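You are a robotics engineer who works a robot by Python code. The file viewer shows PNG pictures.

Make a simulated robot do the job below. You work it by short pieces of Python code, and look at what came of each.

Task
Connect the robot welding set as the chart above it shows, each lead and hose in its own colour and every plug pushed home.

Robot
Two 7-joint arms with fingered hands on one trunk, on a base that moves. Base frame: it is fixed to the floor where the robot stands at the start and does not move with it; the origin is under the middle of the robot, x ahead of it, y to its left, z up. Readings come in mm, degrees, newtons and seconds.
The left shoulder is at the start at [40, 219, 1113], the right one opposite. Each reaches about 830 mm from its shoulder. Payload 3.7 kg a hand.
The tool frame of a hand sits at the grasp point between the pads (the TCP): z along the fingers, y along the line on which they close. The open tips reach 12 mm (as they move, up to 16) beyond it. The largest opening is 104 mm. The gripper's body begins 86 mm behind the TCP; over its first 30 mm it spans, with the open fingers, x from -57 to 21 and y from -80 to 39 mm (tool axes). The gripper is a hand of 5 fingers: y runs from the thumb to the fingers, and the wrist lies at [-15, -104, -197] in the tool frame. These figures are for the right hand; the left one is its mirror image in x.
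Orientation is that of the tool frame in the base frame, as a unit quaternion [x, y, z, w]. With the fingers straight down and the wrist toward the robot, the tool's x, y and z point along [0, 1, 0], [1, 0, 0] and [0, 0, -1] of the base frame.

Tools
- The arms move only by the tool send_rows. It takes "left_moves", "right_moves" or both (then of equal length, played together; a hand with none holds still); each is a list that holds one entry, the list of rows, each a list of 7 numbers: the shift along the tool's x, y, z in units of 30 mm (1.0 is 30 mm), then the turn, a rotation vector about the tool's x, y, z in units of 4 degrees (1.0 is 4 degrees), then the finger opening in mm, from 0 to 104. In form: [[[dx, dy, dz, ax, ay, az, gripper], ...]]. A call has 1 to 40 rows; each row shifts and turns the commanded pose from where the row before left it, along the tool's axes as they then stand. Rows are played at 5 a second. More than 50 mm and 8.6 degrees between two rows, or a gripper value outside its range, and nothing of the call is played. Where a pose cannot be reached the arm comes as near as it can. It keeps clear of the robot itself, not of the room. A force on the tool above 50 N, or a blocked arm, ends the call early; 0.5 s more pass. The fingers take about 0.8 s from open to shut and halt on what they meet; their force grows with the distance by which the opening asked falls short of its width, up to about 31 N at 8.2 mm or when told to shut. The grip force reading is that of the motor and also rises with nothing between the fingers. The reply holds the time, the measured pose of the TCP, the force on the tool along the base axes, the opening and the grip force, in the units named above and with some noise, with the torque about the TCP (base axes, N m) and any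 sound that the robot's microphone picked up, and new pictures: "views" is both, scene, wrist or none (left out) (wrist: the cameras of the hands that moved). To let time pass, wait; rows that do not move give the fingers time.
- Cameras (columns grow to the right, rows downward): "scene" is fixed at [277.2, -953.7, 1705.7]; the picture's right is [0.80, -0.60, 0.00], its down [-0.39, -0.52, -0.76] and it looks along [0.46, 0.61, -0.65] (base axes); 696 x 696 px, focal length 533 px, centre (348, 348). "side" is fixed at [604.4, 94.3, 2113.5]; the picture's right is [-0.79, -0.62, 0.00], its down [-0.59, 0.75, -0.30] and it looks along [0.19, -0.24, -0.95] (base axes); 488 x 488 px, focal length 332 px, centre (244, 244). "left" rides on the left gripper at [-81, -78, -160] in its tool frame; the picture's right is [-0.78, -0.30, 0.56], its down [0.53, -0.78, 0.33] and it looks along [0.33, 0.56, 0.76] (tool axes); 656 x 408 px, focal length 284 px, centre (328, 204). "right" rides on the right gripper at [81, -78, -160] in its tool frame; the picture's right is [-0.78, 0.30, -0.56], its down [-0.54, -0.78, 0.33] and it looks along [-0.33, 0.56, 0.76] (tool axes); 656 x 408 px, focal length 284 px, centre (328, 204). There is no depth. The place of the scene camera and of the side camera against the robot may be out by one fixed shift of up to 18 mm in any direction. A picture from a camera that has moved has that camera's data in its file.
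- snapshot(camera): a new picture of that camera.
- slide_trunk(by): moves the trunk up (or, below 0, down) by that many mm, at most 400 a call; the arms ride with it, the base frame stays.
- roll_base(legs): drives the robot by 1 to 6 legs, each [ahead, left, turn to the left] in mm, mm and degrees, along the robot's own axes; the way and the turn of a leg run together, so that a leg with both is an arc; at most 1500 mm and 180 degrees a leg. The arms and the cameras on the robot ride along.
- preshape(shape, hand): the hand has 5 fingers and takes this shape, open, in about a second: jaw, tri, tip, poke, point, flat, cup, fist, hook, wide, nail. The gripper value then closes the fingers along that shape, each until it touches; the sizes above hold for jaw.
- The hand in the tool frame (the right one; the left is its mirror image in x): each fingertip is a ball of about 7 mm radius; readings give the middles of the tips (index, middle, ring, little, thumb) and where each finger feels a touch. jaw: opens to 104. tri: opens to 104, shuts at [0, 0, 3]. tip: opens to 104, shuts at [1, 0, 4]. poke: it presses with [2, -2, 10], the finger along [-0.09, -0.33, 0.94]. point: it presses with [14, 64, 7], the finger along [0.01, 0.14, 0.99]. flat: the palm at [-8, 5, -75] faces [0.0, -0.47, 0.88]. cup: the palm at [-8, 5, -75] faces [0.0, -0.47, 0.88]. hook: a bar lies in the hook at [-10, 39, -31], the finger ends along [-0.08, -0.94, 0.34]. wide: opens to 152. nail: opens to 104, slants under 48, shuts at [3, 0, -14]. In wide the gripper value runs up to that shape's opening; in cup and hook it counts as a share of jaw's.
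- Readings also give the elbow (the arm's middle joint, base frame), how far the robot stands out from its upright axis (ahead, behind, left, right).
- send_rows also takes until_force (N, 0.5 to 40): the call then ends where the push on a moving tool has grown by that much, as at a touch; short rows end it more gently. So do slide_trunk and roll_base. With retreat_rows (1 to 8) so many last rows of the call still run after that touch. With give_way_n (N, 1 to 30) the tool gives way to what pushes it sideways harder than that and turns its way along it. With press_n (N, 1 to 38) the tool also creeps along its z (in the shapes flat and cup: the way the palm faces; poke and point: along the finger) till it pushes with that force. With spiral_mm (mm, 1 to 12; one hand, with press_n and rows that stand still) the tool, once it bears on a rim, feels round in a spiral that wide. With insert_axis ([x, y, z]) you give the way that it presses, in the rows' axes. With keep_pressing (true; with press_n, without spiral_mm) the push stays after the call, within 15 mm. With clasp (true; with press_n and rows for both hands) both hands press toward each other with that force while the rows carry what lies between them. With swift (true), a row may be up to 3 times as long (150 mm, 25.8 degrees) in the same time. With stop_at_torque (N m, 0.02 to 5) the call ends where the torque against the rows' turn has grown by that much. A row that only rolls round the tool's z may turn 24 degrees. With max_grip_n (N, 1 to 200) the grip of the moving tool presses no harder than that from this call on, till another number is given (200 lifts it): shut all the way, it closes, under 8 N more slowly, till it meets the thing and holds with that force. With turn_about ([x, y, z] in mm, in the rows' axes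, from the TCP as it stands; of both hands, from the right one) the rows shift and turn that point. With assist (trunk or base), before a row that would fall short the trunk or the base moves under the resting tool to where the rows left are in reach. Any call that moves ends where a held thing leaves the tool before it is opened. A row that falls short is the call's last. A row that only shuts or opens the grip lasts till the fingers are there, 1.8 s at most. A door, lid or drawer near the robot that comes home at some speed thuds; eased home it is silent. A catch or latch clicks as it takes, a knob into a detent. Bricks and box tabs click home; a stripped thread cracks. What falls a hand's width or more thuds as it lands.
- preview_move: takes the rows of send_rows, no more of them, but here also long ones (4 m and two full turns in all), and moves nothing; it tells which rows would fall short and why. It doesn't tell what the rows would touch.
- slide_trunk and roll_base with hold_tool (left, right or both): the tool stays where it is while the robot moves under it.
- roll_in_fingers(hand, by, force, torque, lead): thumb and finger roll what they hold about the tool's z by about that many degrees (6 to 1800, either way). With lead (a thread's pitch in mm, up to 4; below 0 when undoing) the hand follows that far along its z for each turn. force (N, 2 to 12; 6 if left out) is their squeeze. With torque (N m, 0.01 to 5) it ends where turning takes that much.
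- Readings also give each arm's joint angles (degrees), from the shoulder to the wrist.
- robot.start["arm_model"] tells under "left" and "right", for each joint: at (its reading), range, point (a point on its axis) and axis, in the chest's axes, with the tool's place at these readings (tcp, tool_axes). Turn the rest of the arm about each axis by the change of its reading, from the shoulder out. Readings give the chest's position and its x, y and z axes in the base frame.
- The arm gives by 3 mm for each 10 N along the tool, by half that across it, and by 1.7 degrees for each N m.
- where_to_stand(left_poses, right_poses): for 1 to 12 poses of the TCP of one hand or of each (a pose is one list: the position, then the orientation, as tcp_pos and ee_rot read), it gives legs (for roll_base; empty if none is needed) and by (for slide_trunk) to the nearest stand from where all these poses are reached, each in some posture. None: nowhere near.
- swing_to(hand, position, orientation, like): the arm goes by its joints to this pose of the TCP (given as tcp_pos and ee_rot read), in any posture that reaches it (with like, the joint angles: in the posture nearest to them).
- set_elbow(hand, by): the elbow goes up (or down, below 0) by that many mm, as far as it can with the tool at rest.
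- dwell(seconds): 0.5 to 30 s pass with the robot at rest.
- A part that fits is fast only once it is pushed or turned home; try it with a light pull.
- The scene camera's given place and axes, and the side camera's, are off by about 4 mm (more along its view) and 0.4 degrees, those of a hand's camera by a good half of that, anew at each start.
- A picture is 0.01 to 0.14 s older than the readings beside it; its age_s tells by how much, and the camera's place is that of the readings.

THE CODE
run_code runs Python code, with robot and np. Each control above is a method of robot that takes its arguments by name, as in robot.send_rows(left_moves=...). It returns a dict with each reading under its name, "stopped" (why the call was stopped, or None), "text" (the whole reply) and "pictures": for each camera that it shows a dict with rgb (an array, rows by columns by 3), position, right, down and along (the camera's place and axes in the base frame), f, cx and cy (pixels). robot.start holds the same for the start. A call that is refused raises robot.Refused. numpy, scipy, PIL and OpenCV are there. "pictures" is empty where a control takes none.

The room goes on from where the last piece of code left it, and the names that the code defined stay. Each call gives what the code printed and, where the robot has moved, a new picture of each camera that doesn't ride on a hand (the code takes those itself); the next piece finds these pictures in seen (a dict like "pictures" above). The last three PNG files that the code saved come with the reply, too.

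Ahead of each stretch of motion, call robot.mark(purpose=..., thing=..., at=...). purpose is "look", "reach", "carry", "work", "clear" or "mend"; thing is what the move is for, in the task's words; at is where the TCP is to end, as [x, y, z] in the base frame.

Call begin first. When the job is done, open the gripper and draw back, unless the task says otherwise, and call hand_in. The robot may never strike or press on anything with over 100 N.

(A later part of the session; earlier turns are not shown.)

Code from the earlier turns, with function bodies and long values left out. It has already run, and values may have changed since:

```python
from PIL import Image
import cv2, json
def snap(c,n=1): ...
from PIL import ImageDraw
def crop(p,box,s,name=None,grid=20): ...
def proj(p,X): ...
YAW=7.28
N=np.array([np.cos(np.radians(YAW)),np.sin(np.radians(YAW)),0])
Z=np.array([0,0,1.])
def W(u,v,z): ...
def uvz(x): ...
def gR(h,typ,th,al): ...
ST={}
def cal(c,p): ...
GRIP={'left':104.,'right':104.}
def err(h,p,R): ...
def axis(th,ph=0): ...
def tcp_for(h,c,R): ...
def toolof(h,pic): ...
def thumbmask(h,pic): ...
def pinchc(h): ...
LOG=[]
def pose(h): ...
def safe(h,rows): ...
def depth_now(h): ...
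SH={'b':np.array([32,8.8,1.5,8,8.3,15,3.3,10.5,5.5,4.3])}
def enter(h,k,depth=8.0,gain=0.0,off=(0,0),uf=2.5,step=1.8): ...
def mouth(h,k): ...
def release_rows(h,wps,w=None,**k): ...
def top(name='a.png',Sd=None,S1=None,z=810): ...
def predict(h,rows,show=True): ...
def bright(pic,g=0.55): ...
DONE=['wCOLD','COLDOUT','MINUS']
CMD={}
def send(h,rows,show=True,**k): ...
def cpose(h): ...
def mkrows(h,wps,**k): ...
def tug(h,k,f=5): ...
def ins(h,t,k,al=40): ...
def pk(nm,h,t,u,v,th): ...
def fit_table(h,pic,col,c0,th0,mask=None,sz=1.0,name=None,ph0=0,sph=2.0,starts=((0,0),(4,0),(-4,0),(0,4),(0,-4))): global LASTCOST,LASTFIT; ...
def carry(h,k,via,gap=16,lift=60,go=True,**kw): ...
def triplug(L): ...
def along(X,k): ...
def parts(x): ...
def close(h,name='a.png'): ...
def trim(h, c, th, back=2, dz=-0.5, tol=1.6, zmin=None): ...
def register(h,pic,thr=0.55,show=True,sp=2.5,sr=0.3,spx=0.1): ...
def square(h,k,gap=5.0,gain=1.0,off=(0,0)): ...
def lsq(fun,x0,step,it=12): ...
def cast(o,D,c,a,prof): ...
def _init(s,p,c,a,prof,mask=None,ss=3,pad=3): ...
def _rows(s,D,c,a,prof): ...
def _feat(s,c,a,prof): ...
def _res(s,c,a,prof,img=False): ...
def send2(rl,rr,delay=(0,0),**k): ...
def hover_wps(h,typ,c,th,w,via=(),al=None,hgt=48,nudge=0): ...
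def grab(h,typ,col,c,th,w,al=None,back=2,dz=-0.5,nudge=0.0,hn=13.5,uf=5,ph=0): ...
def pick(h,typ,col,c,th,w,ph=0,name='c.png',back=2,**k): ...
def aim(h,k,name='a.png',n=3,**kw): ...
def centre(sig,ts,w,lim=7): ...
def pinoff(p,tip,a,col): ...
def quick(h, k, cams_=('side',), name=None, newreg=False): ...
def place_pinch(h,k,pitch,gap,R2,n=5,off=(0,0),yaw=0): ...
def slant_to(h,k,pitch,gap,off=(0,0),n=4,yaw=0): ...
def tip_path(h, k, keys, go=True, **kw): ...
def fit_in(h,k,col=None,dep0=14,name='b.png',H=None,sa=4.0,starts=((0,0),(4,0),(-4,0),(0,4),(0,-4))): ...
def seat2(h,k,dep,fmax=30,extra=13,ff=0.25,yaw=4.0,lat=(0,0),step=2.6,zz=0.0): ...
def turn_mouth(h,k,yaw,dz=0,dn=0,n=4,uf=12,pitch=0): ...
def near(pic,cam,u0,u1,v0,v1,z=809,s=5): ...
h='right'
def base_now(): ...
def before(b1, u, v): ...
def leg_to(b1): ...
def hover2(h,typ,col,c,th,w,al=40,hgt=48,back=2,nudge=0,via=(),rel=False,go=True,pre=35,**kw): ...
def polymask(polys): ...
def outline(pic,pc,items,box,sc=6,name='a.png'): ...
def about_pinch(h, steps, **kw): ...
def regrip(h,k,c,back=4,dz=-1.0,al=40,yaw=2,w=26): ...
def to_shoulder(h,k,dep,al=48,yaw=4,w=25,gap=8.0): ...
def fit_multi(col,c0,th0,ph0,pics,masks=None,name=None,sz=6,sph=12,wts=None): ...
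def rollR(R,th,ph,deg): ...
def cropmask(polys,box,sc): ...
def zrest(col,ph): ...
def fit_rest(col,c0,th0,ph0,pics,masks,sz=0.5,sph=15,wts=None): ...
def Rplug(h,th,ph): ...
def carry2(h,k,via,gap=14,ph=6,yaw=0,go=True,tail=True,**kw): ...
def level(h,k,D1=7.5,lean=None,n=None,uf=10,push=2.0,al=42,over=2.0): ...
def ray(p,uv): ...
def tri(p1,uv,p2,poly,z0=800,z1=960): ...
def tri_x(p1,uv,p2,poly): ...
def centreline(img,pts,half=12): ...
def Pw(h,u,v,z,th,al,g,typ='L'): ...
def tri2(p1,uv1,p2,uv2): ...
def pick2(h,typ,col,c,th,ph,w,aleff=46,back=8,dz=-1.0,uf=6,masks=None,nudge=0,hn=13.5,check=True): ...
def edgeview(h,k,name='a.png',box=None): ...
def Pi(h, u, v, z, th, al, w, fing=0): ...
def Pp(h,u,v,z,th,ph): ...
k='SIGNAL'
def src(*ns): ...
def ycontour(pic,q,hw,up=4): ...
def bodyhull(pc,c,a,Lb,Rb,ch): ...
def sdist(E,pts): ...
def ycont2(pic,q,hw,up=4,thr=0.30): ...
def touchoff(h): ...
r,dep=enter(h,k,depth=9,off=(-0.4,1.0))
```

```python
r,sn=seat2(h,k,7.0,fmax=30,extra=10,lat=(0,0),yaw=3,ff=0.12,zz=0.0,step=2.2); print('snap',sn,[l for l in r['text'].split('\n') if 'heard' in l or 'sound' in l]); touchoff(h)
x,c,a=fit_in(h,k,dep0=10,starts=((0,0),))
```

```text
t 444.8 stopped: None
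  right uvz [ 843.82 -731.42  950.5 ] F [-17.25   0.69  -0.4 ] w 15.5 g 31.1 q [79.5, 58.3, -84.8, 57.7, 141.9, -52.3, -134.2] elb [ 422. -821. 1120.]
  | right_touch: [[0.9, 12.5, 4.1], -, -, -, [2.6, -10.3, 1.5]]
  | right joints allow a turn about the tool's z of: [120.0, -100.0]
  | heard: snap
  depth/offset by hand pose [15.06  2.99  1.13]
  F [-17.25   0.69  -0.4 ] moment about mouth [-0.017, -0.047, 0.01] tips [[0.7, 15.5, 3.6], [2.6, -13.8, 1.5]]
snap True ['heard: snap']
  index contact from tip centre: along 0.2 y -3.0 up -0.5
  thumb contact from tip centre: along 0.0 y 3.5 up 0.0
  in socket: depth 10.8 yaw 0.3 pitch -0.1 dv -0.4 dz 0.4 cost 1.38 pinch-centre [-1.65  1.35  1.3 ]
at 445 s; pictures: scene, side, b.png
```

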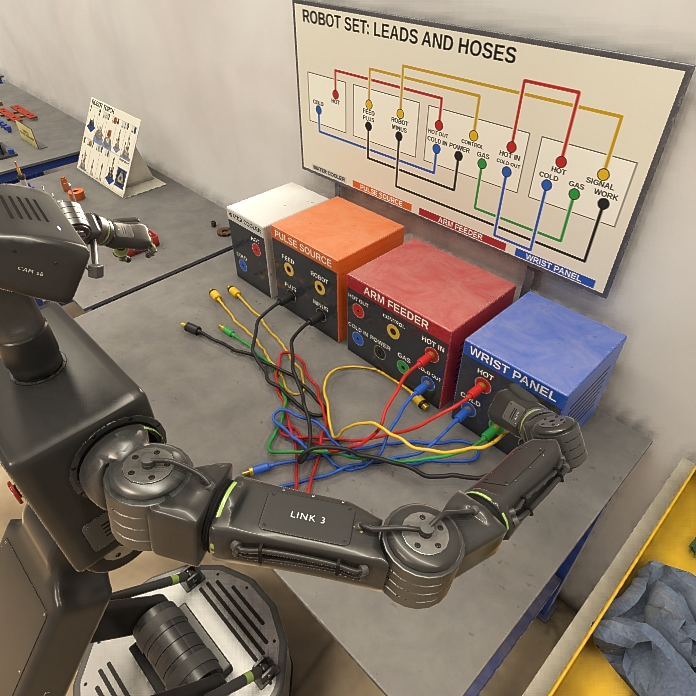

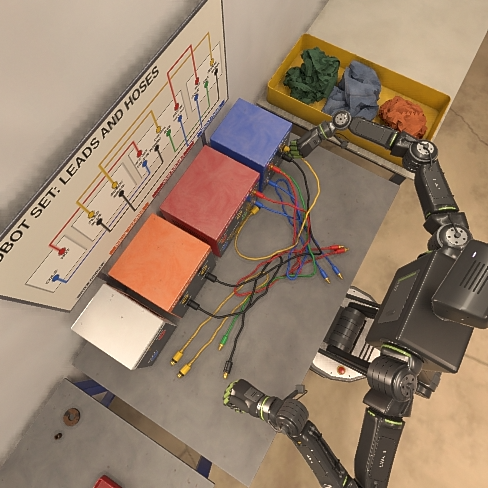

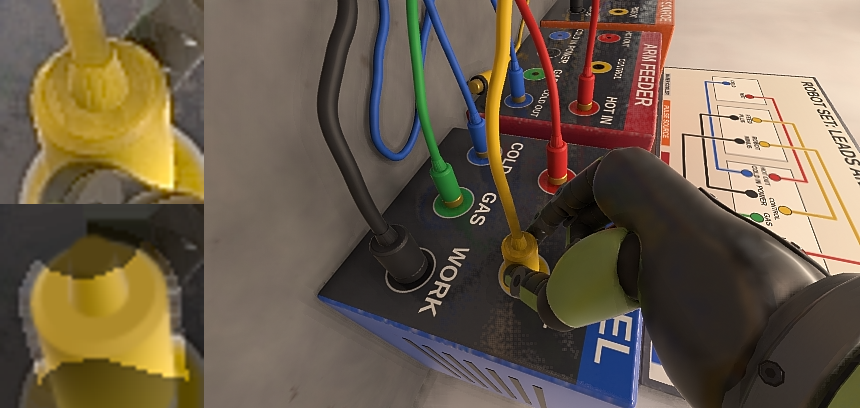

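```python
r,dep=tug(h,k)
x,c,a=fit_in(h,k,dep0=10.8,starts=((0,0),),name=None)
if x[0]>9.5: DONE.append(k)
Sd=snap('side',10); S1=snap('scene',10)
Image.fromarray(np.hstack([near(Sd,'side',600,890,-560,-250,z=812,s=2.3),near(S1,'scene',600,890,-560,-250,z=812,s=2.3)])).save('a.png')
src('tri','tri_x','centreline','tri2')
```

```text
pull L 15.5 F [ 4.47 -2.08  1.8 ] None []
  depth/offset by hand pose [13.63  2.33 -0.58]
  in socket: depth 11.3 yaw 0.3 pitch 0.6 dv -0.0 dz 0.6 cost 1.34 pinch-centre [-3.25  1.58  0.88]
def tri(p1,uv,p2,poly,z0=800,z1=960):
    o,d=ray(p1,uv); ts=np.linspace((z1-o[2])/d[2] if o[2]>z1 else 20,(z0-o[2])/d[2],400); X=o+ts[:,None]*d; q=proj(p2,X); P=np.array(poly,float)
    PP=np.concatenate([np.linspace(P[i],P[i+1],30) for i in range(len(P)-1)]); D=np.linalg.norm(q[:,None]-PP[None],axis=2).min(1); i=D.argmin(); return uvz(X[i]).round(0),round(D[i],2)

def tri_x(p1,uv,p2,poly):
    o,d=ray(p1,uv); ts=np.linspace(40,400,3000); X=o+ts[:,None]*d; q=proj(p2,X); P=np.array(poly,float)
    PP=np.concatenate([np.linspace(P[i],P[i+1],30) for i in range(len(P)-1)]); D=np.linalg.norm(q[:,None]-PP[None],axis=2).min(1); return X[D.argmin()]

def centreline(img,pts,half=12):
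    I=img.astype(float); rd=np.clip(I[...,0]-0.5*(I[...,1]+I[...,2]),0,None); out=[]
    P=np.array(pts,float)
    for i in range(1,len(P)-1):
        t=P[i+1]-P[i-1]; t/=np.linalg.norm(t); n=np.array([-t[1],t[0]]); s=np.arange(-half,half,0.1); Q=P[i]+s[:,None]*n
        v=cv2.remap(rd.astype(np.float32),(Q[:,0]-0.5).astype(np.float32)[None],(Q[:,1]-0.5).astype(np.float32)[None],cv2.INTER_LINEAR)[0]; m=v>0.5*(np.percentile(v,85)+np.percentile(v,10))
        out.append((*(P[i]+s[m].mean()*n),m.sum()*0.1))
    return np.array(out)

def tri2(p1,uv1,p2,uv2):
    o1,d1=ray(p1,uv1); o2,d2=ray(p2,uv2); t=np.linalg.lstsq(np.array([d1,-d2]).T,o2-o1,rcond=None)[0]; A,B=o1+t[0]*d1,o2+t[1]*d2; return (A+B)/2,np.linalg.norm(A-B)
at 446 s; pictures: scene, side, a.png
```

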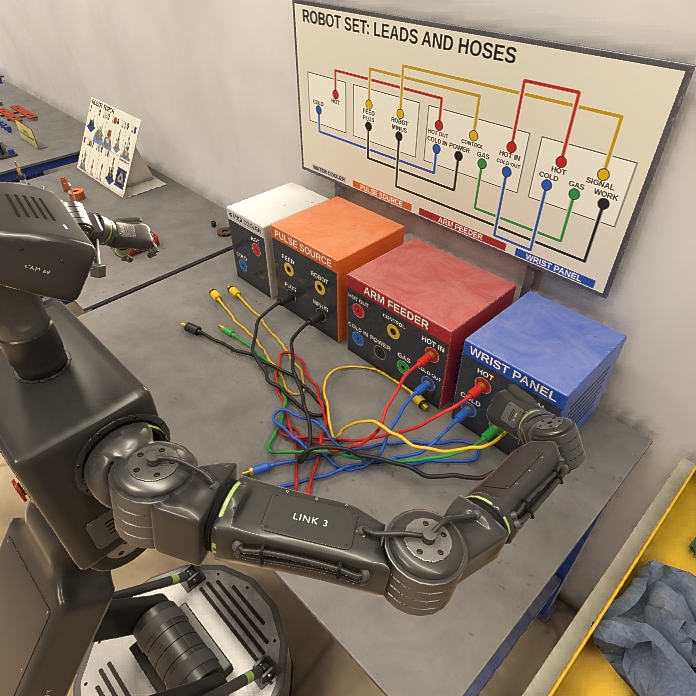

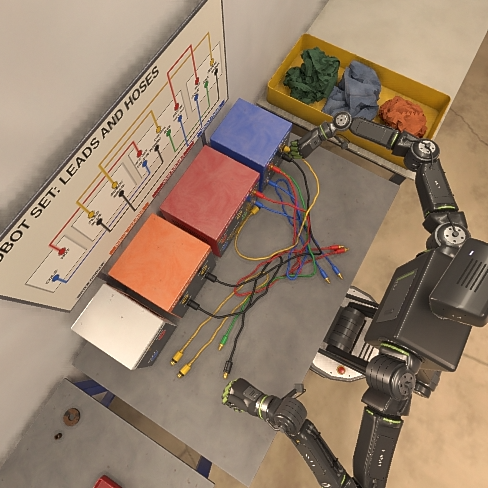

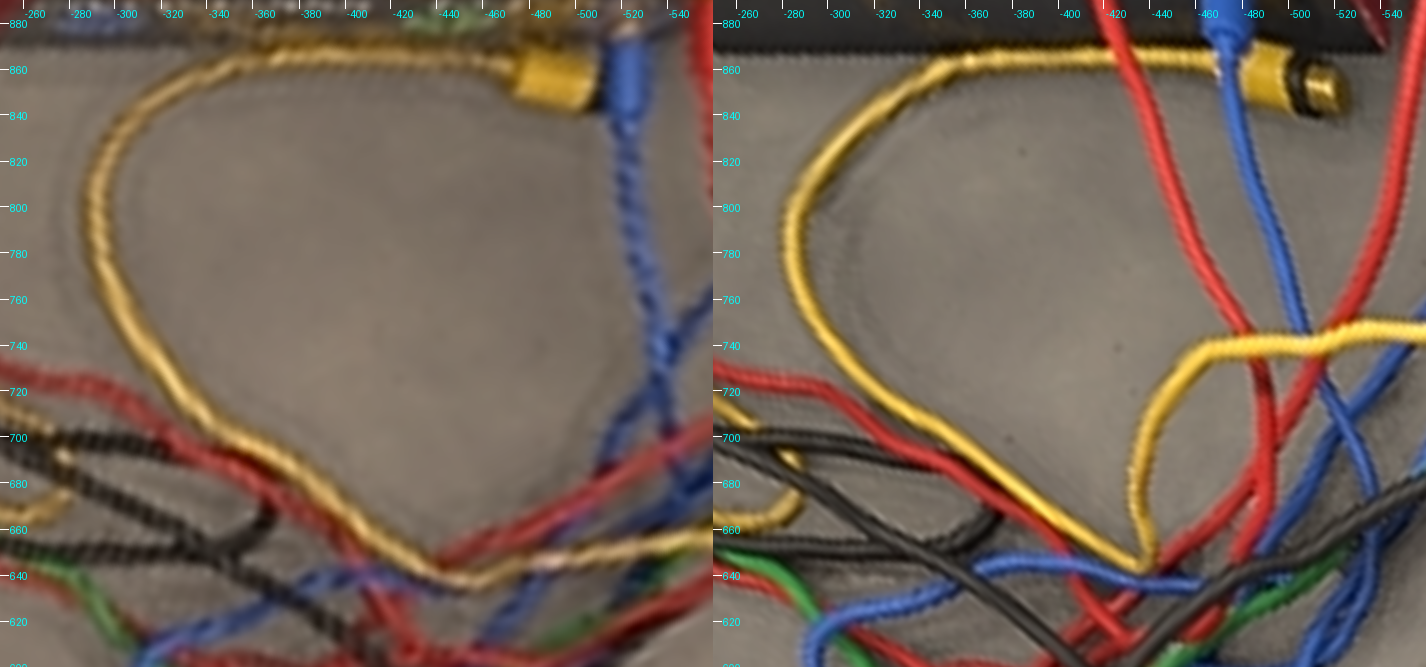

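```python
def chroma(img,col):
    I=img.astype(float); R_,G_,B_=I[...,0],I[...,1],I[...,2]
    return {'y':(R_+G_)/2-B_,'r':R_-0.5*(G_+B_),'b':B_-0.5*(R_+G_),'g':G_-0.5*(R_+B_),'k':-I.mean(2)}[col].astype(np.float32)
def cline(pic,pc,X,col,half=5,n=40):
    from scipy.interpolate import splprep,splev
    X=np.array(X,float); tck,_=splprep(X.T,s=0,k=min(3,len(X)-1)); P=proj(pc,np.array(splev(np.linspace(0,1,n),tck)).T); rd=chroma(pic['rgb'],col); out=[]
    for rep in range(2):
        out=[]; Tn=np.gradient(cv2.GaussianBlur(P,(1,7),0,borderType=cv2.BORDER_REPLICATE),axis=0)
        for p_,t in zip(P,Tn):
            t=t/np.linalg.norm(t); nn=np.array([-t[1],t[0]]); s=np.arange(-half,half,0.1); Q=p_+s[:,None]*nn
            v=cv2.remap(rd,(Q[:,0]-0.5).astype(np.float32)[None],(Q[:,1]-0.5).astype(np.float32)[None],cv2.INTER_CUBIC)[0]; w_=np.clip(v-(0.5*v.max()+0.5*np.percentile(v,15)),0,None)
            out.append(p_+(s@w_/w_.sum())*nn)
        P=np.array(out)
    return P
def tri_line(p1,P1,p2,P2,zs=(798,960)):
    out=[]
    PP=np.concatenate([np.linspace(P2[i],P2[i+1],20) for i in range(len(P2)-1)])
    for uv in P1:
        o,d_=ray(p1,uv); ts=np.linspace((min(zs[1],o[2]-10)-o[2])/d_[2],(zs[0]-o[2])/d_[2],600); X=o+ts[:,None]*d_; D=np.linalg.norm(proj(p2,X)[:,None]-PP[None],axis=2).min(1); out.append(np.r_[uvz(X[D.argmin()]),D.min()])
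    return np.array(out)
G=[W(*x) for x in [(862,-350,812),(848,-315,815),(825,-297,818),(800,-291,818),(770,-295,818),(740,-310,816),(712,-330,815)]]
pS,pD=cal('scene',S1),cal('side',Sd)
P1=cline(S1,pS,G,'y',half=5); P2=cline(Sd,pD,G,'y',half=4)
L3=tri_line(pS,P1[4:-4:2],pD,P2,zs=(798,850)); print(L3.round(1))
```

```text
[[ 854.8 -330.8  807.3    0. ]
 [ 850.  -322.4  806.7    0. ]
 [ 844.6 -314.8  806.4    0. ]
 [ 838.4 -308.3  806.9    0. ]
 [ 831.6 -302.8  807.9    0. ]
 [ 824.2 -298.3  809.     0. ]
 [ 816.  -294.4  810.7    0. ]
 [ 806.4 -291.8  813.3    0. ]
 [ 795.3 -290.6  817.1    0. ]
 [ 783.9 -291.3  820.2    0. ]
 [ 772.7 -293.   822.4    0. ]
 [ 760.7 -296.9  825.2    0. ]
 [ 749.6 -301.8  826.7    0. ]
 [ 738.8 -308.3  828.3    0. ]
 [ 729.1 -315.7  829.4    0. ]
 [ 720.8 -322.4  829.3    0. ]]
at 446 s; pictures: none, as the robot has not moved
```

```python
X0=W(792,-290.7,818); Rg=gR(h,'L',YAW+3,33); pt=tcp_for(h,X0,Rg); CMD[h]=None
wps=[Pw(h,770,-660,1035,0,45,30),Pw(h,765,-430,1020,2,38,24),(pt+95*Z-5*N,Rg,22),(pt+42*Z,Rg,22)]
rows=release_rows(h,wps,w=37,vmax=34,wmax=7); predict(h,rows); print(len(rows))
if safe(h,rows):
    robot.mark(purpose="clear",thing="yellow plug in SIGNAL",at=list(pose(h)[0]-28*N+42*Z)); send(h,rows[:1],show=False)
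    robot.mark(purpose="reach",thing="yellow lead, to pull its plug out from the feeder's foot",at=list(pt))
    r=send(h,rows[1:]); H=snap(h,5); LOG.append(('above ycord',H,dict(ST))); pH=cal(h,H)
    S1=snap('scene',8); Sd=snap('side',8)
    im=Image.fromarray(H['rgb']).resize((1312,816)); d_=ImageDraw.Draw(im)
    for x_ in L3: q=proj(pH,W(*x_[:3]))*2; d_.ellipse([q[0]-2,q[1]-2,q[0]+2,q[1]+2],fill=(0,0,255))
    im.save('a.png')
```

```text
predicted q [  87.   17. -108.   78.   84.  -23.  -38.] e 0.0 elbow [ 550. -632. 1131.] lowest 1122
21
t 453.7 stopped: None
  right uvz [ 788.52 -289.15  863.8 ] F [-0.66  0.39 -0.4 ] w 20.3 g 0.2 q [86.7, 17.6, -106.5, 79.0, 81.6, -24.3, -35.8] elb [ 549. -639. 1125.]
  | right joints allow a turn about the tool's z of: [0.0, -110.0]
at 454 s; pictures: scene, side, a.png
```

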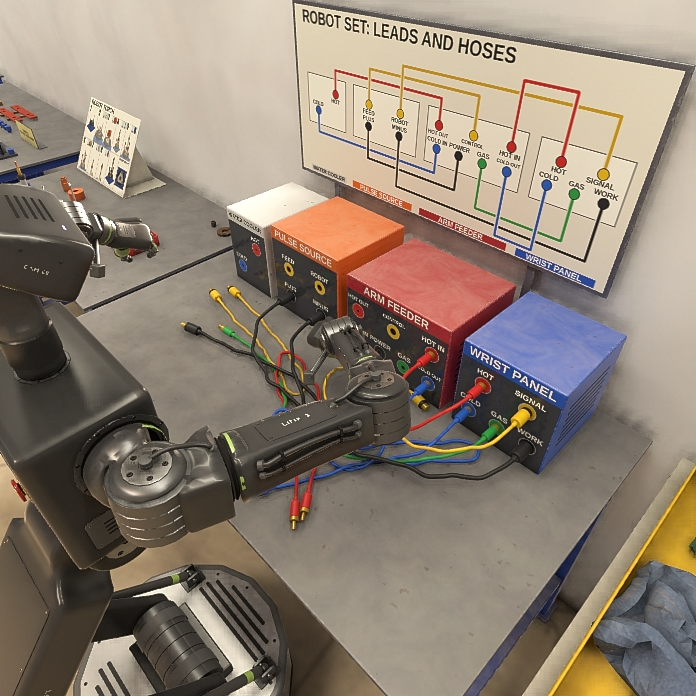

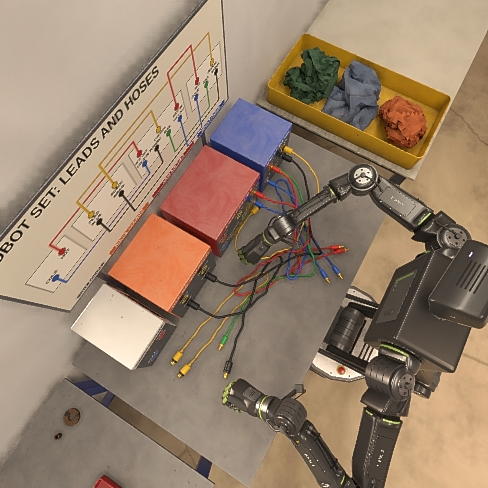

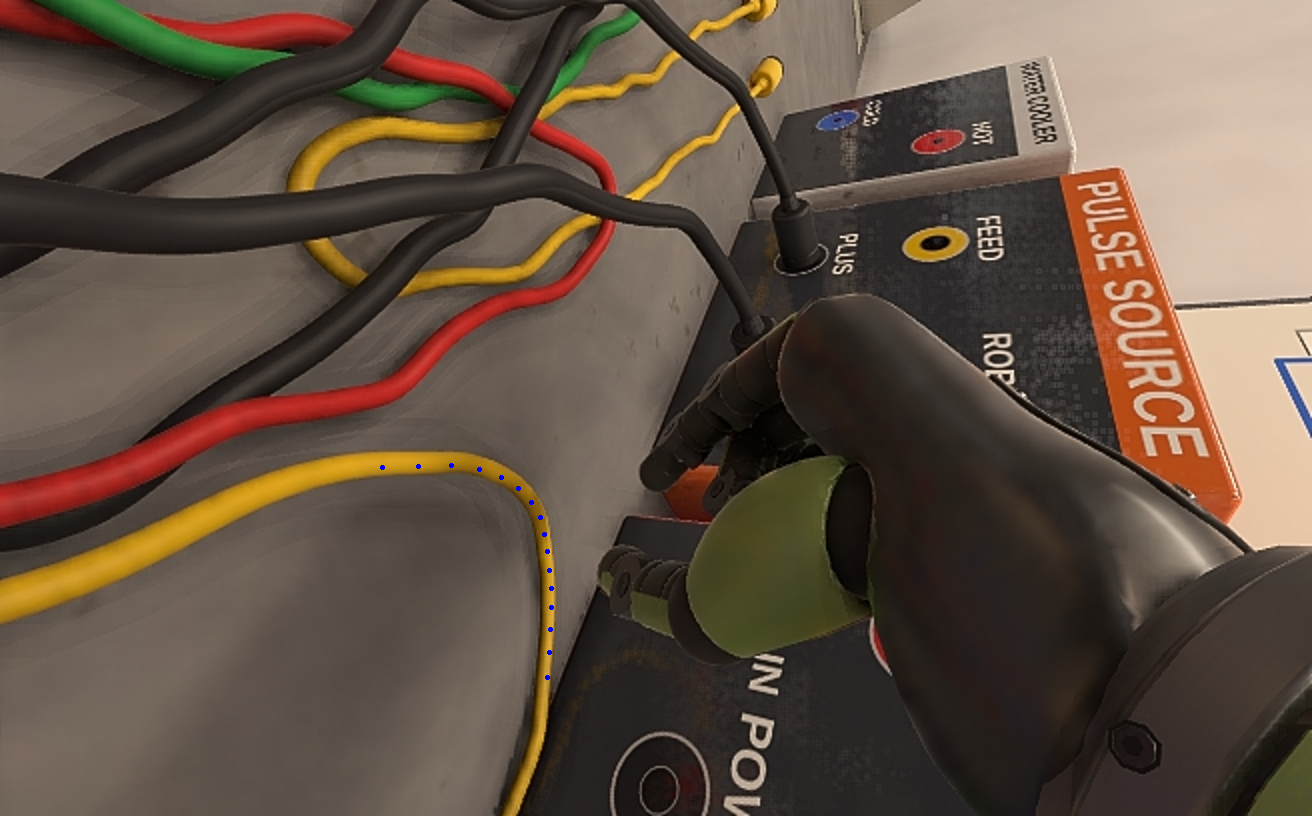

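```python
X0=W(792,-290.5,817.0); pt=tcp_for(h,X0,Rg); p,R=pose(h); CMD[h]=None
r=send(h,mkrows(h,[(pt+0.6*N-0.8*Z,Rg,16)],vmax=9,ease=1),until_force=4); err(h,pt,Rg)
H=snap(h,4); pH=cal(h,H); p,R=toolof(h,H)
P1=cline(H,pH,[W(*x[:3]) for x in L3[4:13]],'y',half=9,n=30); 
ii=[np.argmin(np.linalg.norm(P1-proj(pH,W(*x[:3])),axis=1)) for x in L3[6:11]]
print([ (P1[i]-proj(pH,W(*x[:3]))).round(1).tolist() for i,x in zip(ii,L3[6:11])],'pinch',uvz(p+R@pinchc(h)))
b=(250,180,400,330); im=crop(bright(H),b,5,None,0); im=im if isinstance(im,Image.Image) else Image.fromarray(np.array(im)); d_=ImageDraw.Draw(im)
for x_ in L3: q=(proj(pH,W(*x_[:3]))-b[:2])*5; d_.ellipse([q[0]-2,q[1]-2,q[0]+2,q[1]+2],fill=(0,0,255))
q=(proj(pH,p+R@pinchc(h))-b[:2])*5; d_.ellipse([q[0]-4,q[1]-4,q[0]+4,q[1]+4],fill=(0,255,0)); im.save('a.png')
```

```text
t 456.0 stopped: None
  right uvz [ 790.99 -287.15  820.3 ] F [-0.36 -1.26  0.1 ] w 14.4 g 0.1 q [81.6, 15.5, -107.2, 74.3, 79.6, -21.4, -37.7] elb [ 549. -627. 1100.]
  | right joints allow a turn about the tool's z of: [0.0, 0.0]
  err uvz [-1.08  2.74 -0.83] rot [-0.1  -0.04 -0.01]
[[4.6, 1.7], [1.6, -2.6], [0.1, 0.2], [1.0, -0.5], [0.6, -1.1]] pinch [ 791.49 -287.99  815.22]
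at 456 s; pictures: scene, side, a.png
```

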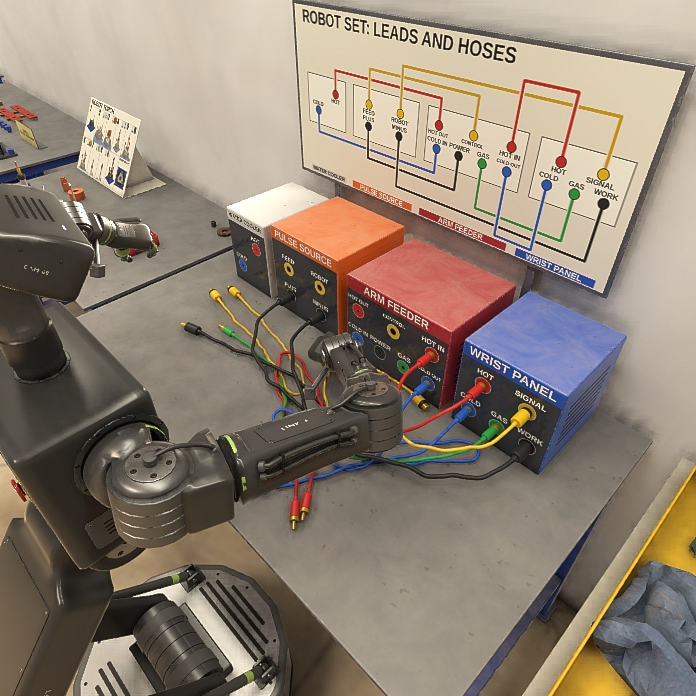

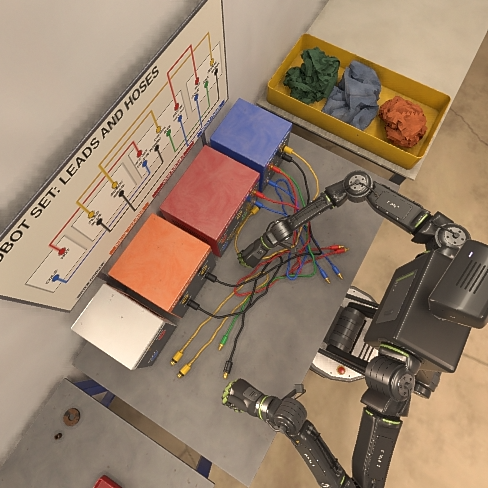

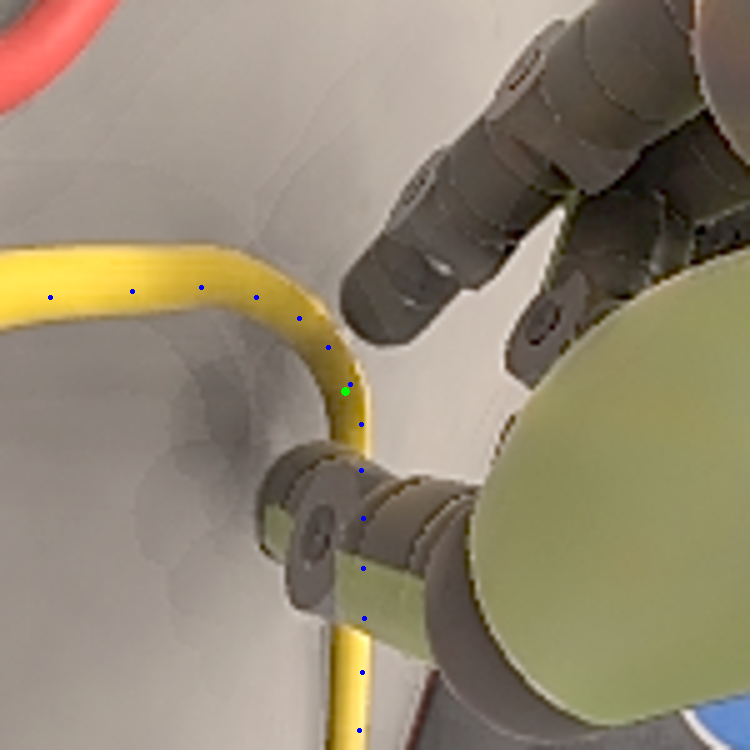

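```python
r=send(h,[[0,0,0,0,0,0,1.0]]); 
H=snap(h,3); b=(250,180,400,330); i1=np.array(crop(bright(H),b,3,None,0))
print(r['right_gripper_width'],r['right_grasp_force'])
if r['right_grasp_force']>8:
    CMD[h]=None
    wps=[Pw(h,778,-283,850,0,33,1),Pw(h,735,-255,895,-14,33,1),Pw(h,680,-228,905,-30,33,1)]
    rows=mkrows(h,wps,vmax=16,wmax=4); predict(h,rows)
    if safe(h,rows):
        robot.mark(purpose="work",thing="pull the yellow lead's plug out into the open by its cord",at=list(wps[-1][0]))
        r=send(h,rows)
        H=snap(h,3); Image.fromarray(H['rgb']).save('b.png'); Sd,S1=top('a.png')
```

```text
t 457.1 stopped: None
  right uvz [ 790.83 -287.63  820.4 ] F [0.69 1.42 0.4 ] w 0.0 g 31.3 q [81.6, 15.5, -107.2, 74.4, 79.6, -21.4, -37.7] elb [ 548. -627. 1099.]
  | left_mean force: [0.03, 0.23, 0.29]
  | right_mean force: [-0.12, 0.08, 0.31]
  | right joints allow a turn about the tool's z of: [0.0, 0.0]
0.0 31.3
  predicted q [ 83.   5. -96. 100.  34. -73.  35.] e 0.0 elbow [ 557. -562. 1111.] lowest 1102
t 460.2 stopped: None
  right uvz [ 681.69 -228.12  908.1 ] F [-1.04 -0.27  0.2 ] w 0.0 g 30.8 q [82.6, 4.6, -96.0, 99.6, 34.0, -72.8, 34.5] elb [ 557. -566. 1114.]
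  | right joints allow a turn about the tool's z of: [70.0, -110.0]
at 460 s; pictures: scene, side, b.png, a.png
```

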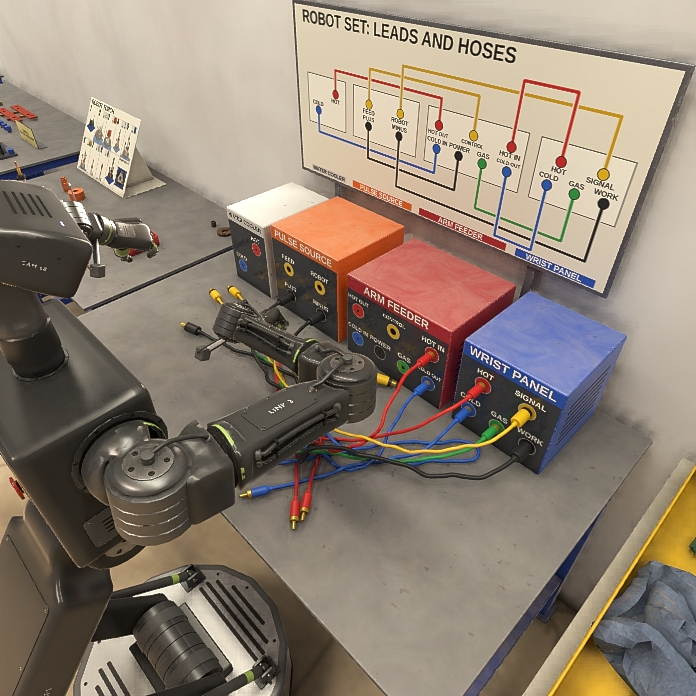

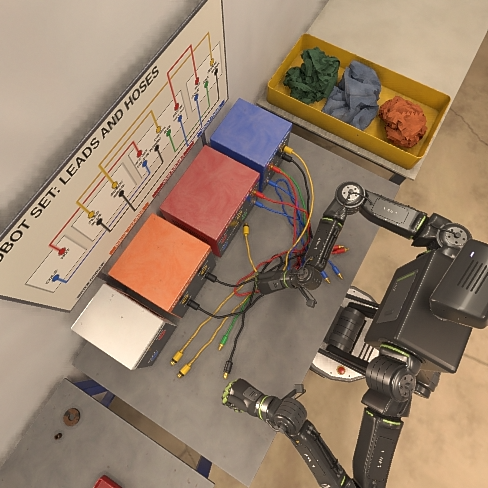

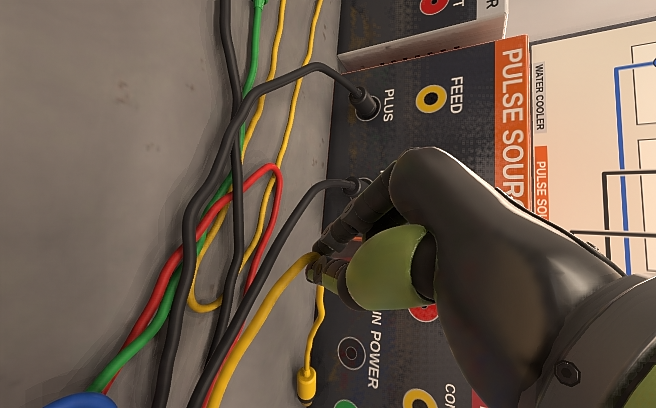

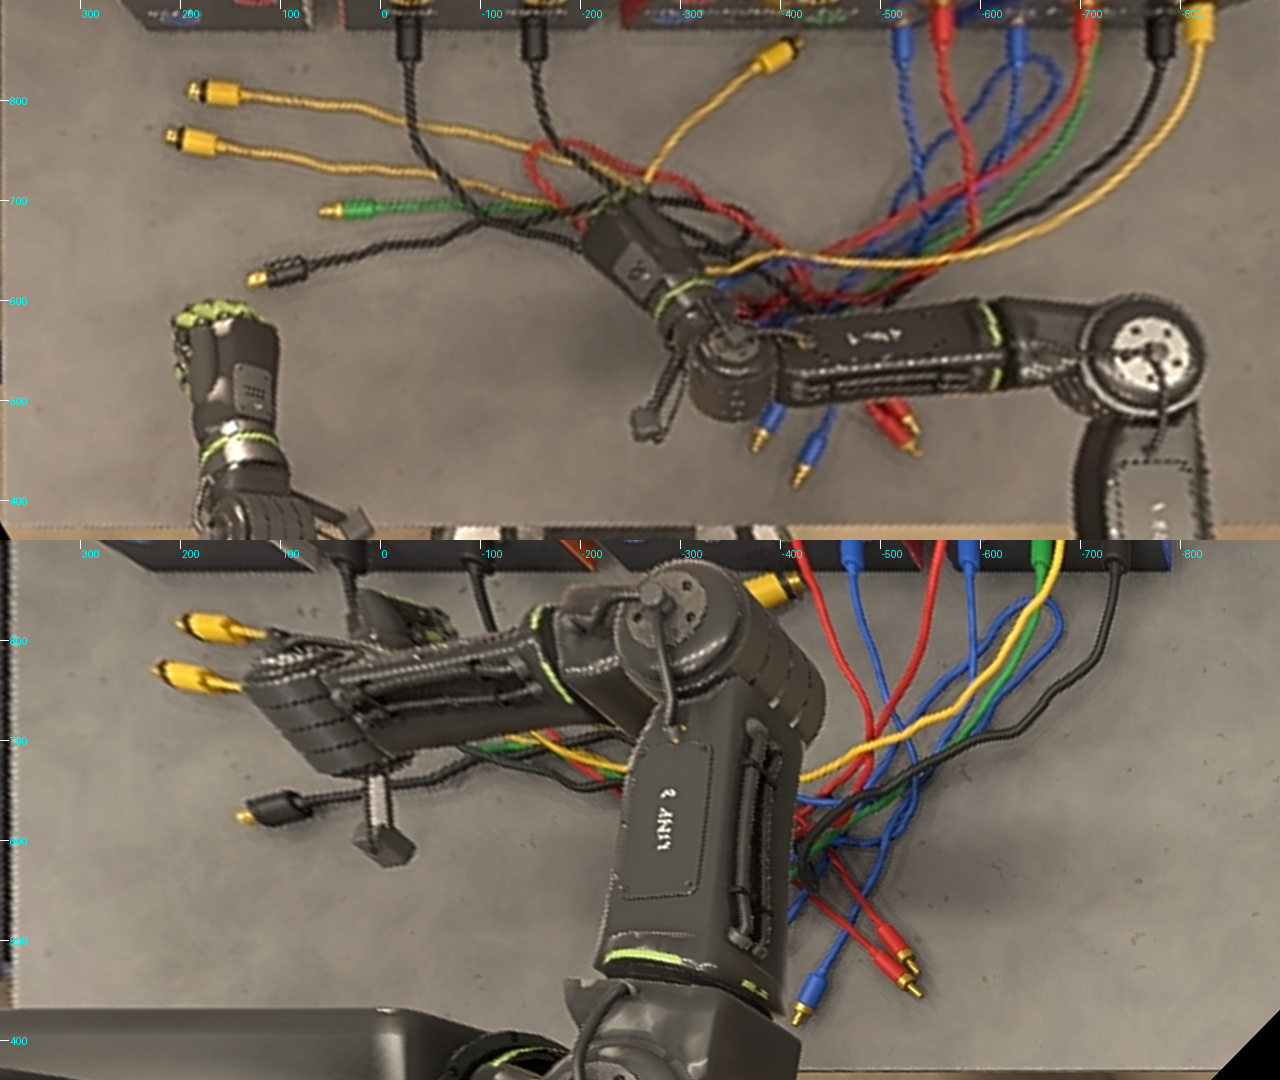

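```python
CMD[h]=None
wps=[Pw(h,625,-232,900,-30,33,1),Pw(h,578,-240,868,-30,33,1)]
rows=mkrows(h,wps,vmax=16,wmax=4); predict(h,rows)
if safe(h,rows):
    robot.mark(purpose="work",thing="pull the yellow lead's plug out into the open by its cord",at=list(wps[-1][0]))
    r=send(h,rows)
    H=snap(h,3); Image.fromarray(H['rgb']).save('b.png'); Sd,S1=top('a.png')
```

```text
predicted q [  77.    3. -102.  116.   24.  -87.   48.] e 0.0 elbow [ 550. -553. 1081.] lowest 1081
t 462.7 stopped: None
  right uvz [ 578.9  -236.46  868.6 ] F [ 0.48 -0.16  1.  ] w 0.0 g 30.4 q [78.2, 1.9, -102.7, 115.3, 25.5, -86.9, 49.1] elb [ 552. -553. 1080.]
  | right joints allow a turn about the tool's z of: [40.0, -140.0]
at 463 s; pictures: scene, side, b.png, a.png
```

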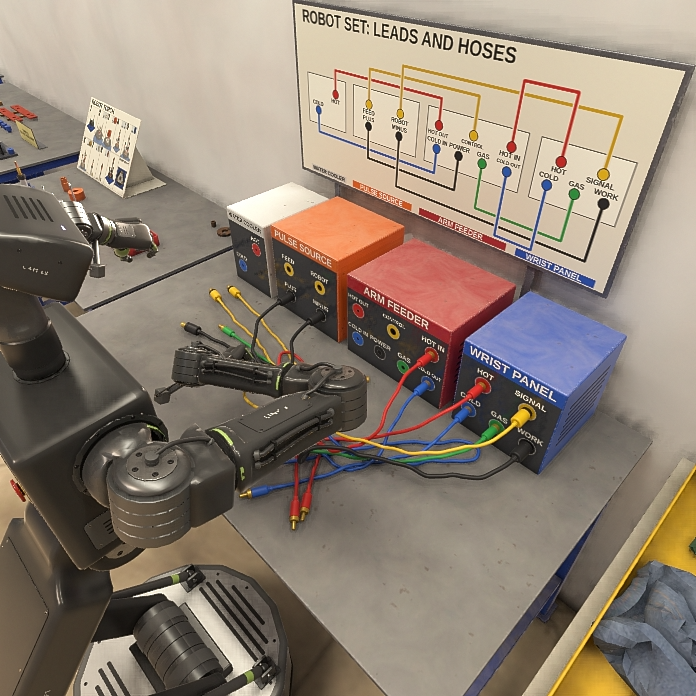

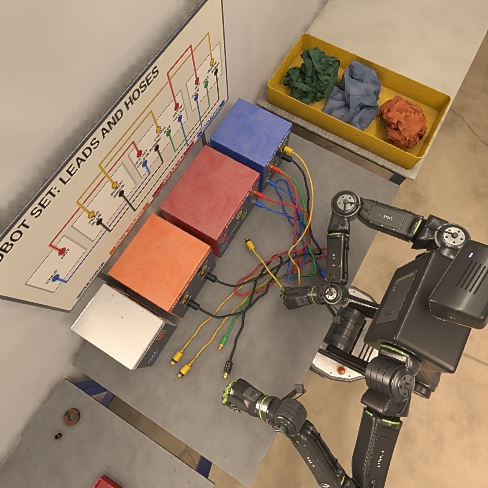

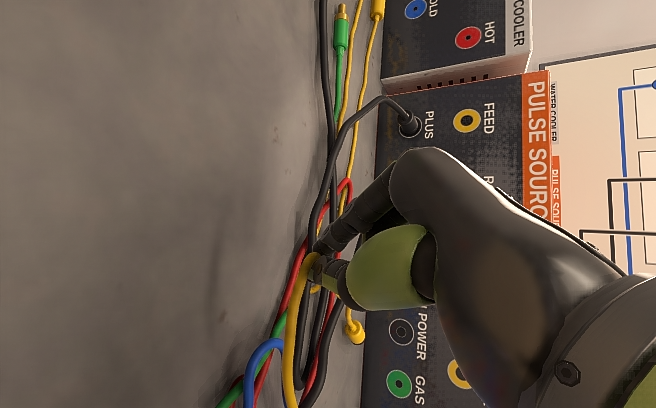

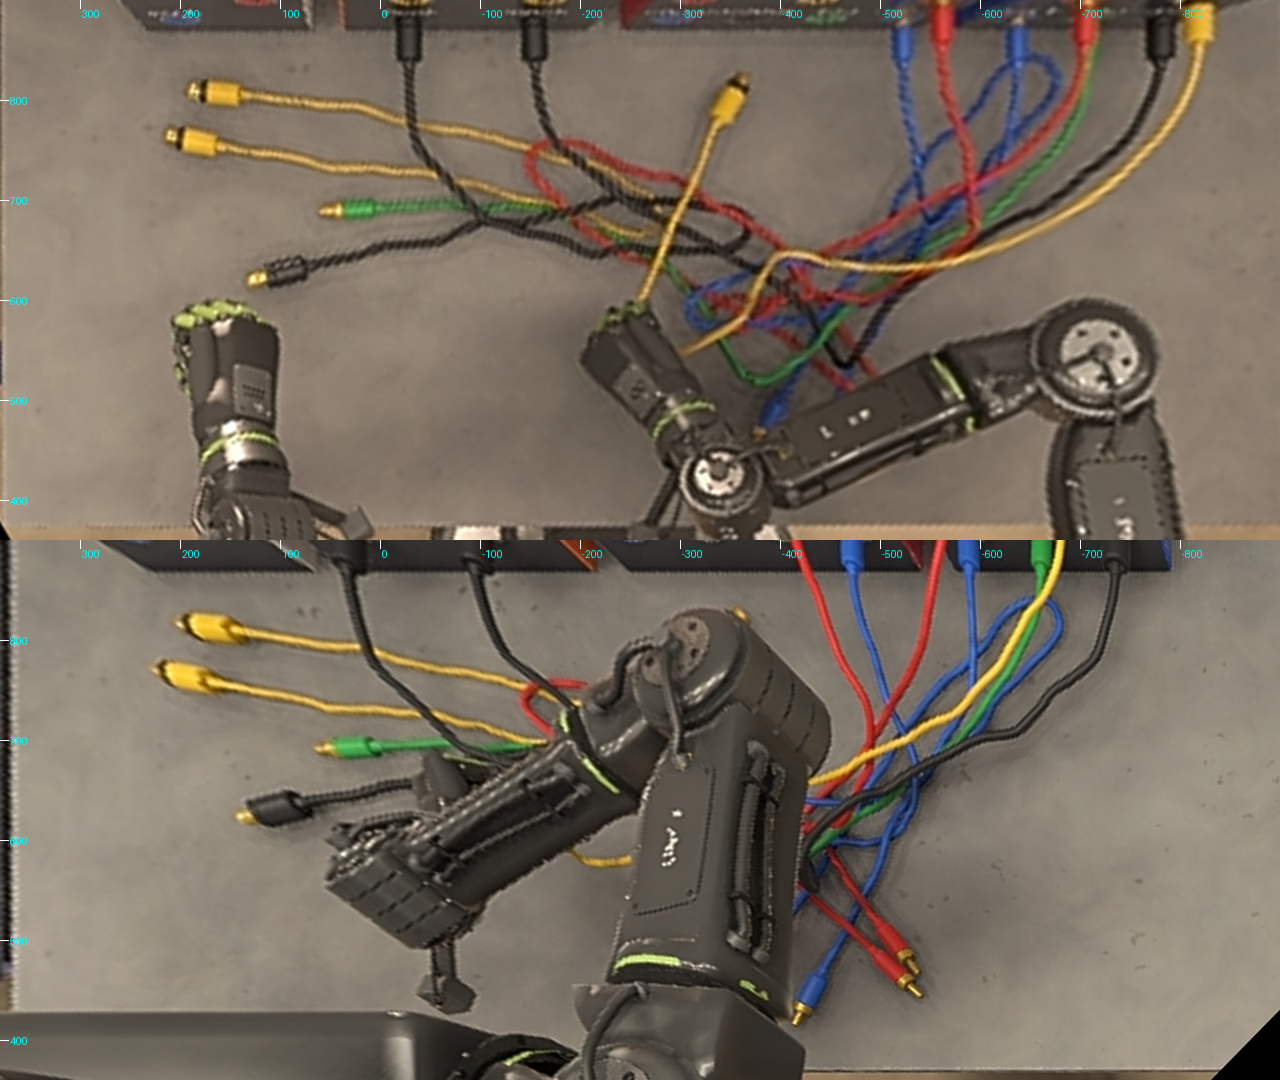

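```python
CMD[h]=None; p0,R0=pose(h)
robot.mark(purpose="clear",thing="yellow lead",at=list(p0+60*Z))
GRIP[h]=26; rows=[[0,0,0,0,0,0,26.]]+mkrows(h,[(p0+28*Z,R0,28),Pw(h,620,-262,945,-30,37,36)],vmax=22,wmax=4)
if safe(h,rows):
    r=send(h,rows); H=snap(h,3); Image.fromarray(H['rgb']).save('b.png'); Sd,S1=top('a.png')
```

```text
t 465.4 stopped: None
  right uvz [ 620.02 -263.39  948.3 ] F [ 1.22  0.05 -0.1 ] w 31.8 g 0.1 q [86.6, 7.4, -95.0, 117.2, 34.4, -87.1, 40.5] elb [ 556. -585. 1135.]
  | right joints allow a turn about the tool's z of: [40.0, -150.0]
at 465 s; pictures: scene, side, b.png, a.png
```

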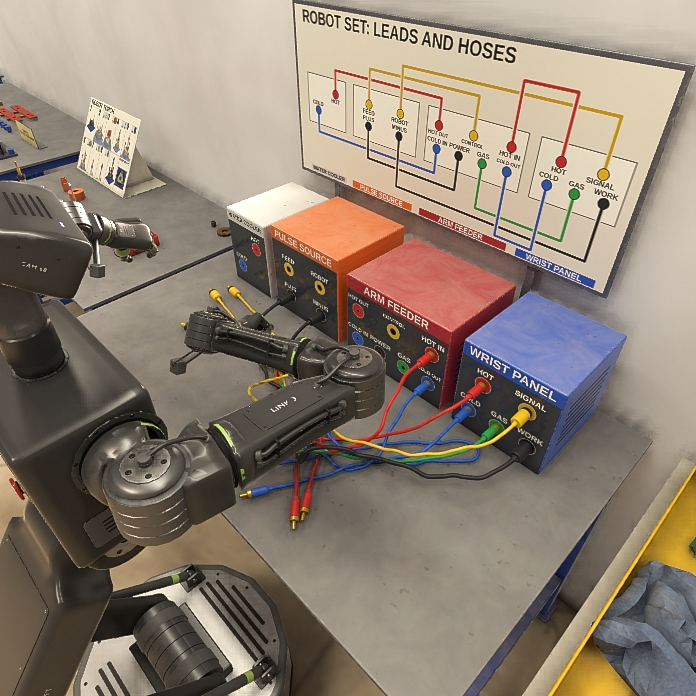

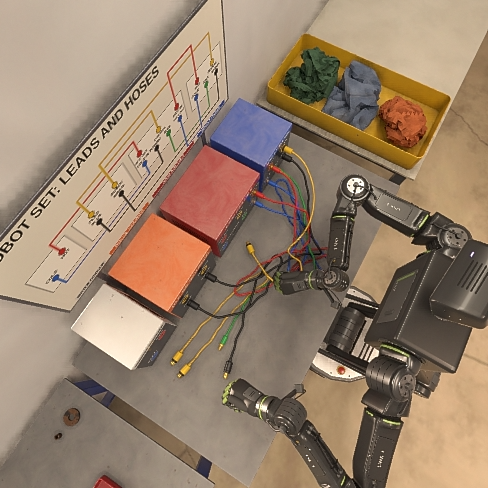

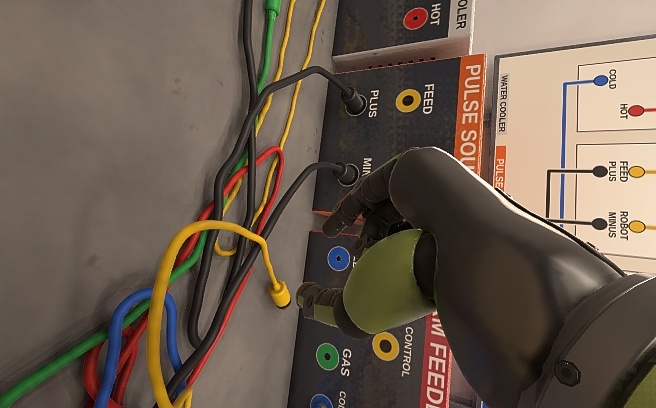

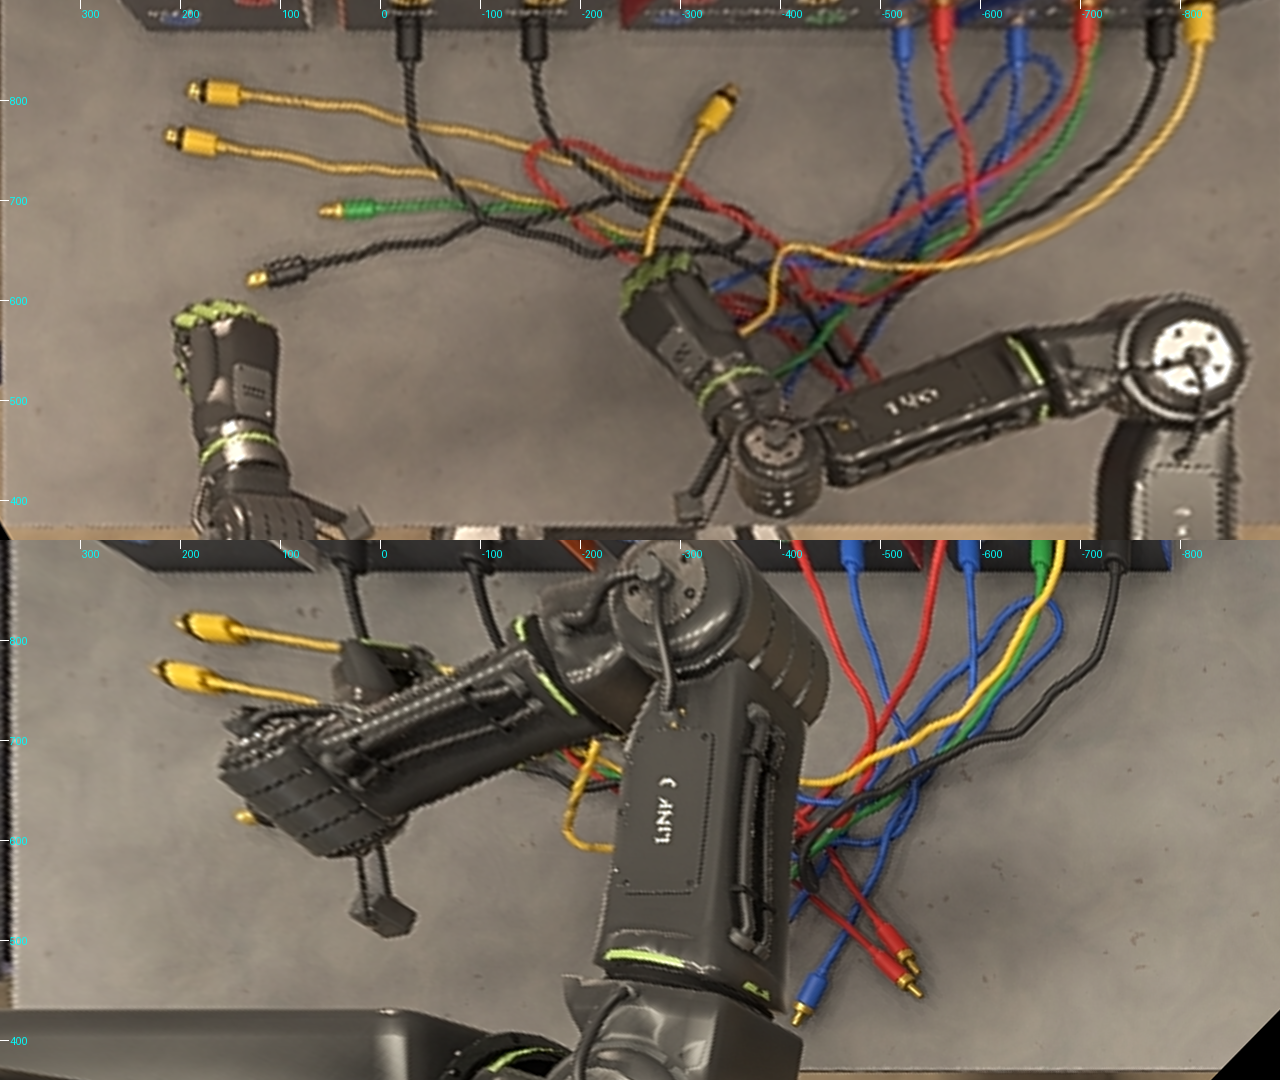

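```python
H=snap(h,6); Sd=snap('side',8)
res=[fit_rest('y',W(785,-332,815),YAW-37,p_,[cal('side',Sd),cal(h,H)],[None,thumbmask(h,H)],sph=40) for p_ in (-4,-14)]
cY,thY,phY,cost=min(res,key=lambda x:x[3])
H=hover2(h,'L','y',cY,thY,38,al=47+phY,hgt=45,back=7,pre=30,vmax=24)
if H is not None:
    cY,thY,phY,cost=fit_rest('y',cY,thY,phY,[cal(h,H),cal('side',Sd)],[thumbmask(h,H),None],sph=40)
    q=proj(cal(h,H),cY).astype(int); b=np.array((q[0]-50,q[1]-50,q[0]+50,q[1]+50)); outline(H,cal(h,H),[(cY,axis(thY,phY),SH['y'])],b,6,'a.png')
    Image.fromarray(H['rgb']).save('b.png')
```

```text
rest: uvz [ 785.45 -331.29  815.77] th rel -36.4 pitch -9.7 cost 1.25
  rest: uvz [ 784.7  -331.09  816.33] th rel -36.2 pitch -10.4 cost 1.26
  predicted q [  80.   15. -100.   90.   28.  -61.   30.] e 0.0 elbow [ 548. -621. 1097.] lowest 1097
t 468.0 stopped: None
  right uvz [ 780.78 -326.07  862.8 ] F [-0.4  -0.76  0.2 ] w 34.7 g 0.1 q [80.2, 14.7, -100.0, 90.0, 28.5, -61.0, 30.6] elb [ 550. -624. 1095.]
  | right joints allow a turn about the tool's z of: [110.0, -100.0]
  rest: uvz [ 782.7  -330.78  816.32] th rel -36.9 pitch -8.6 cost 1.26
at 468 s; pictures: scene, side, a.png, b.png
```

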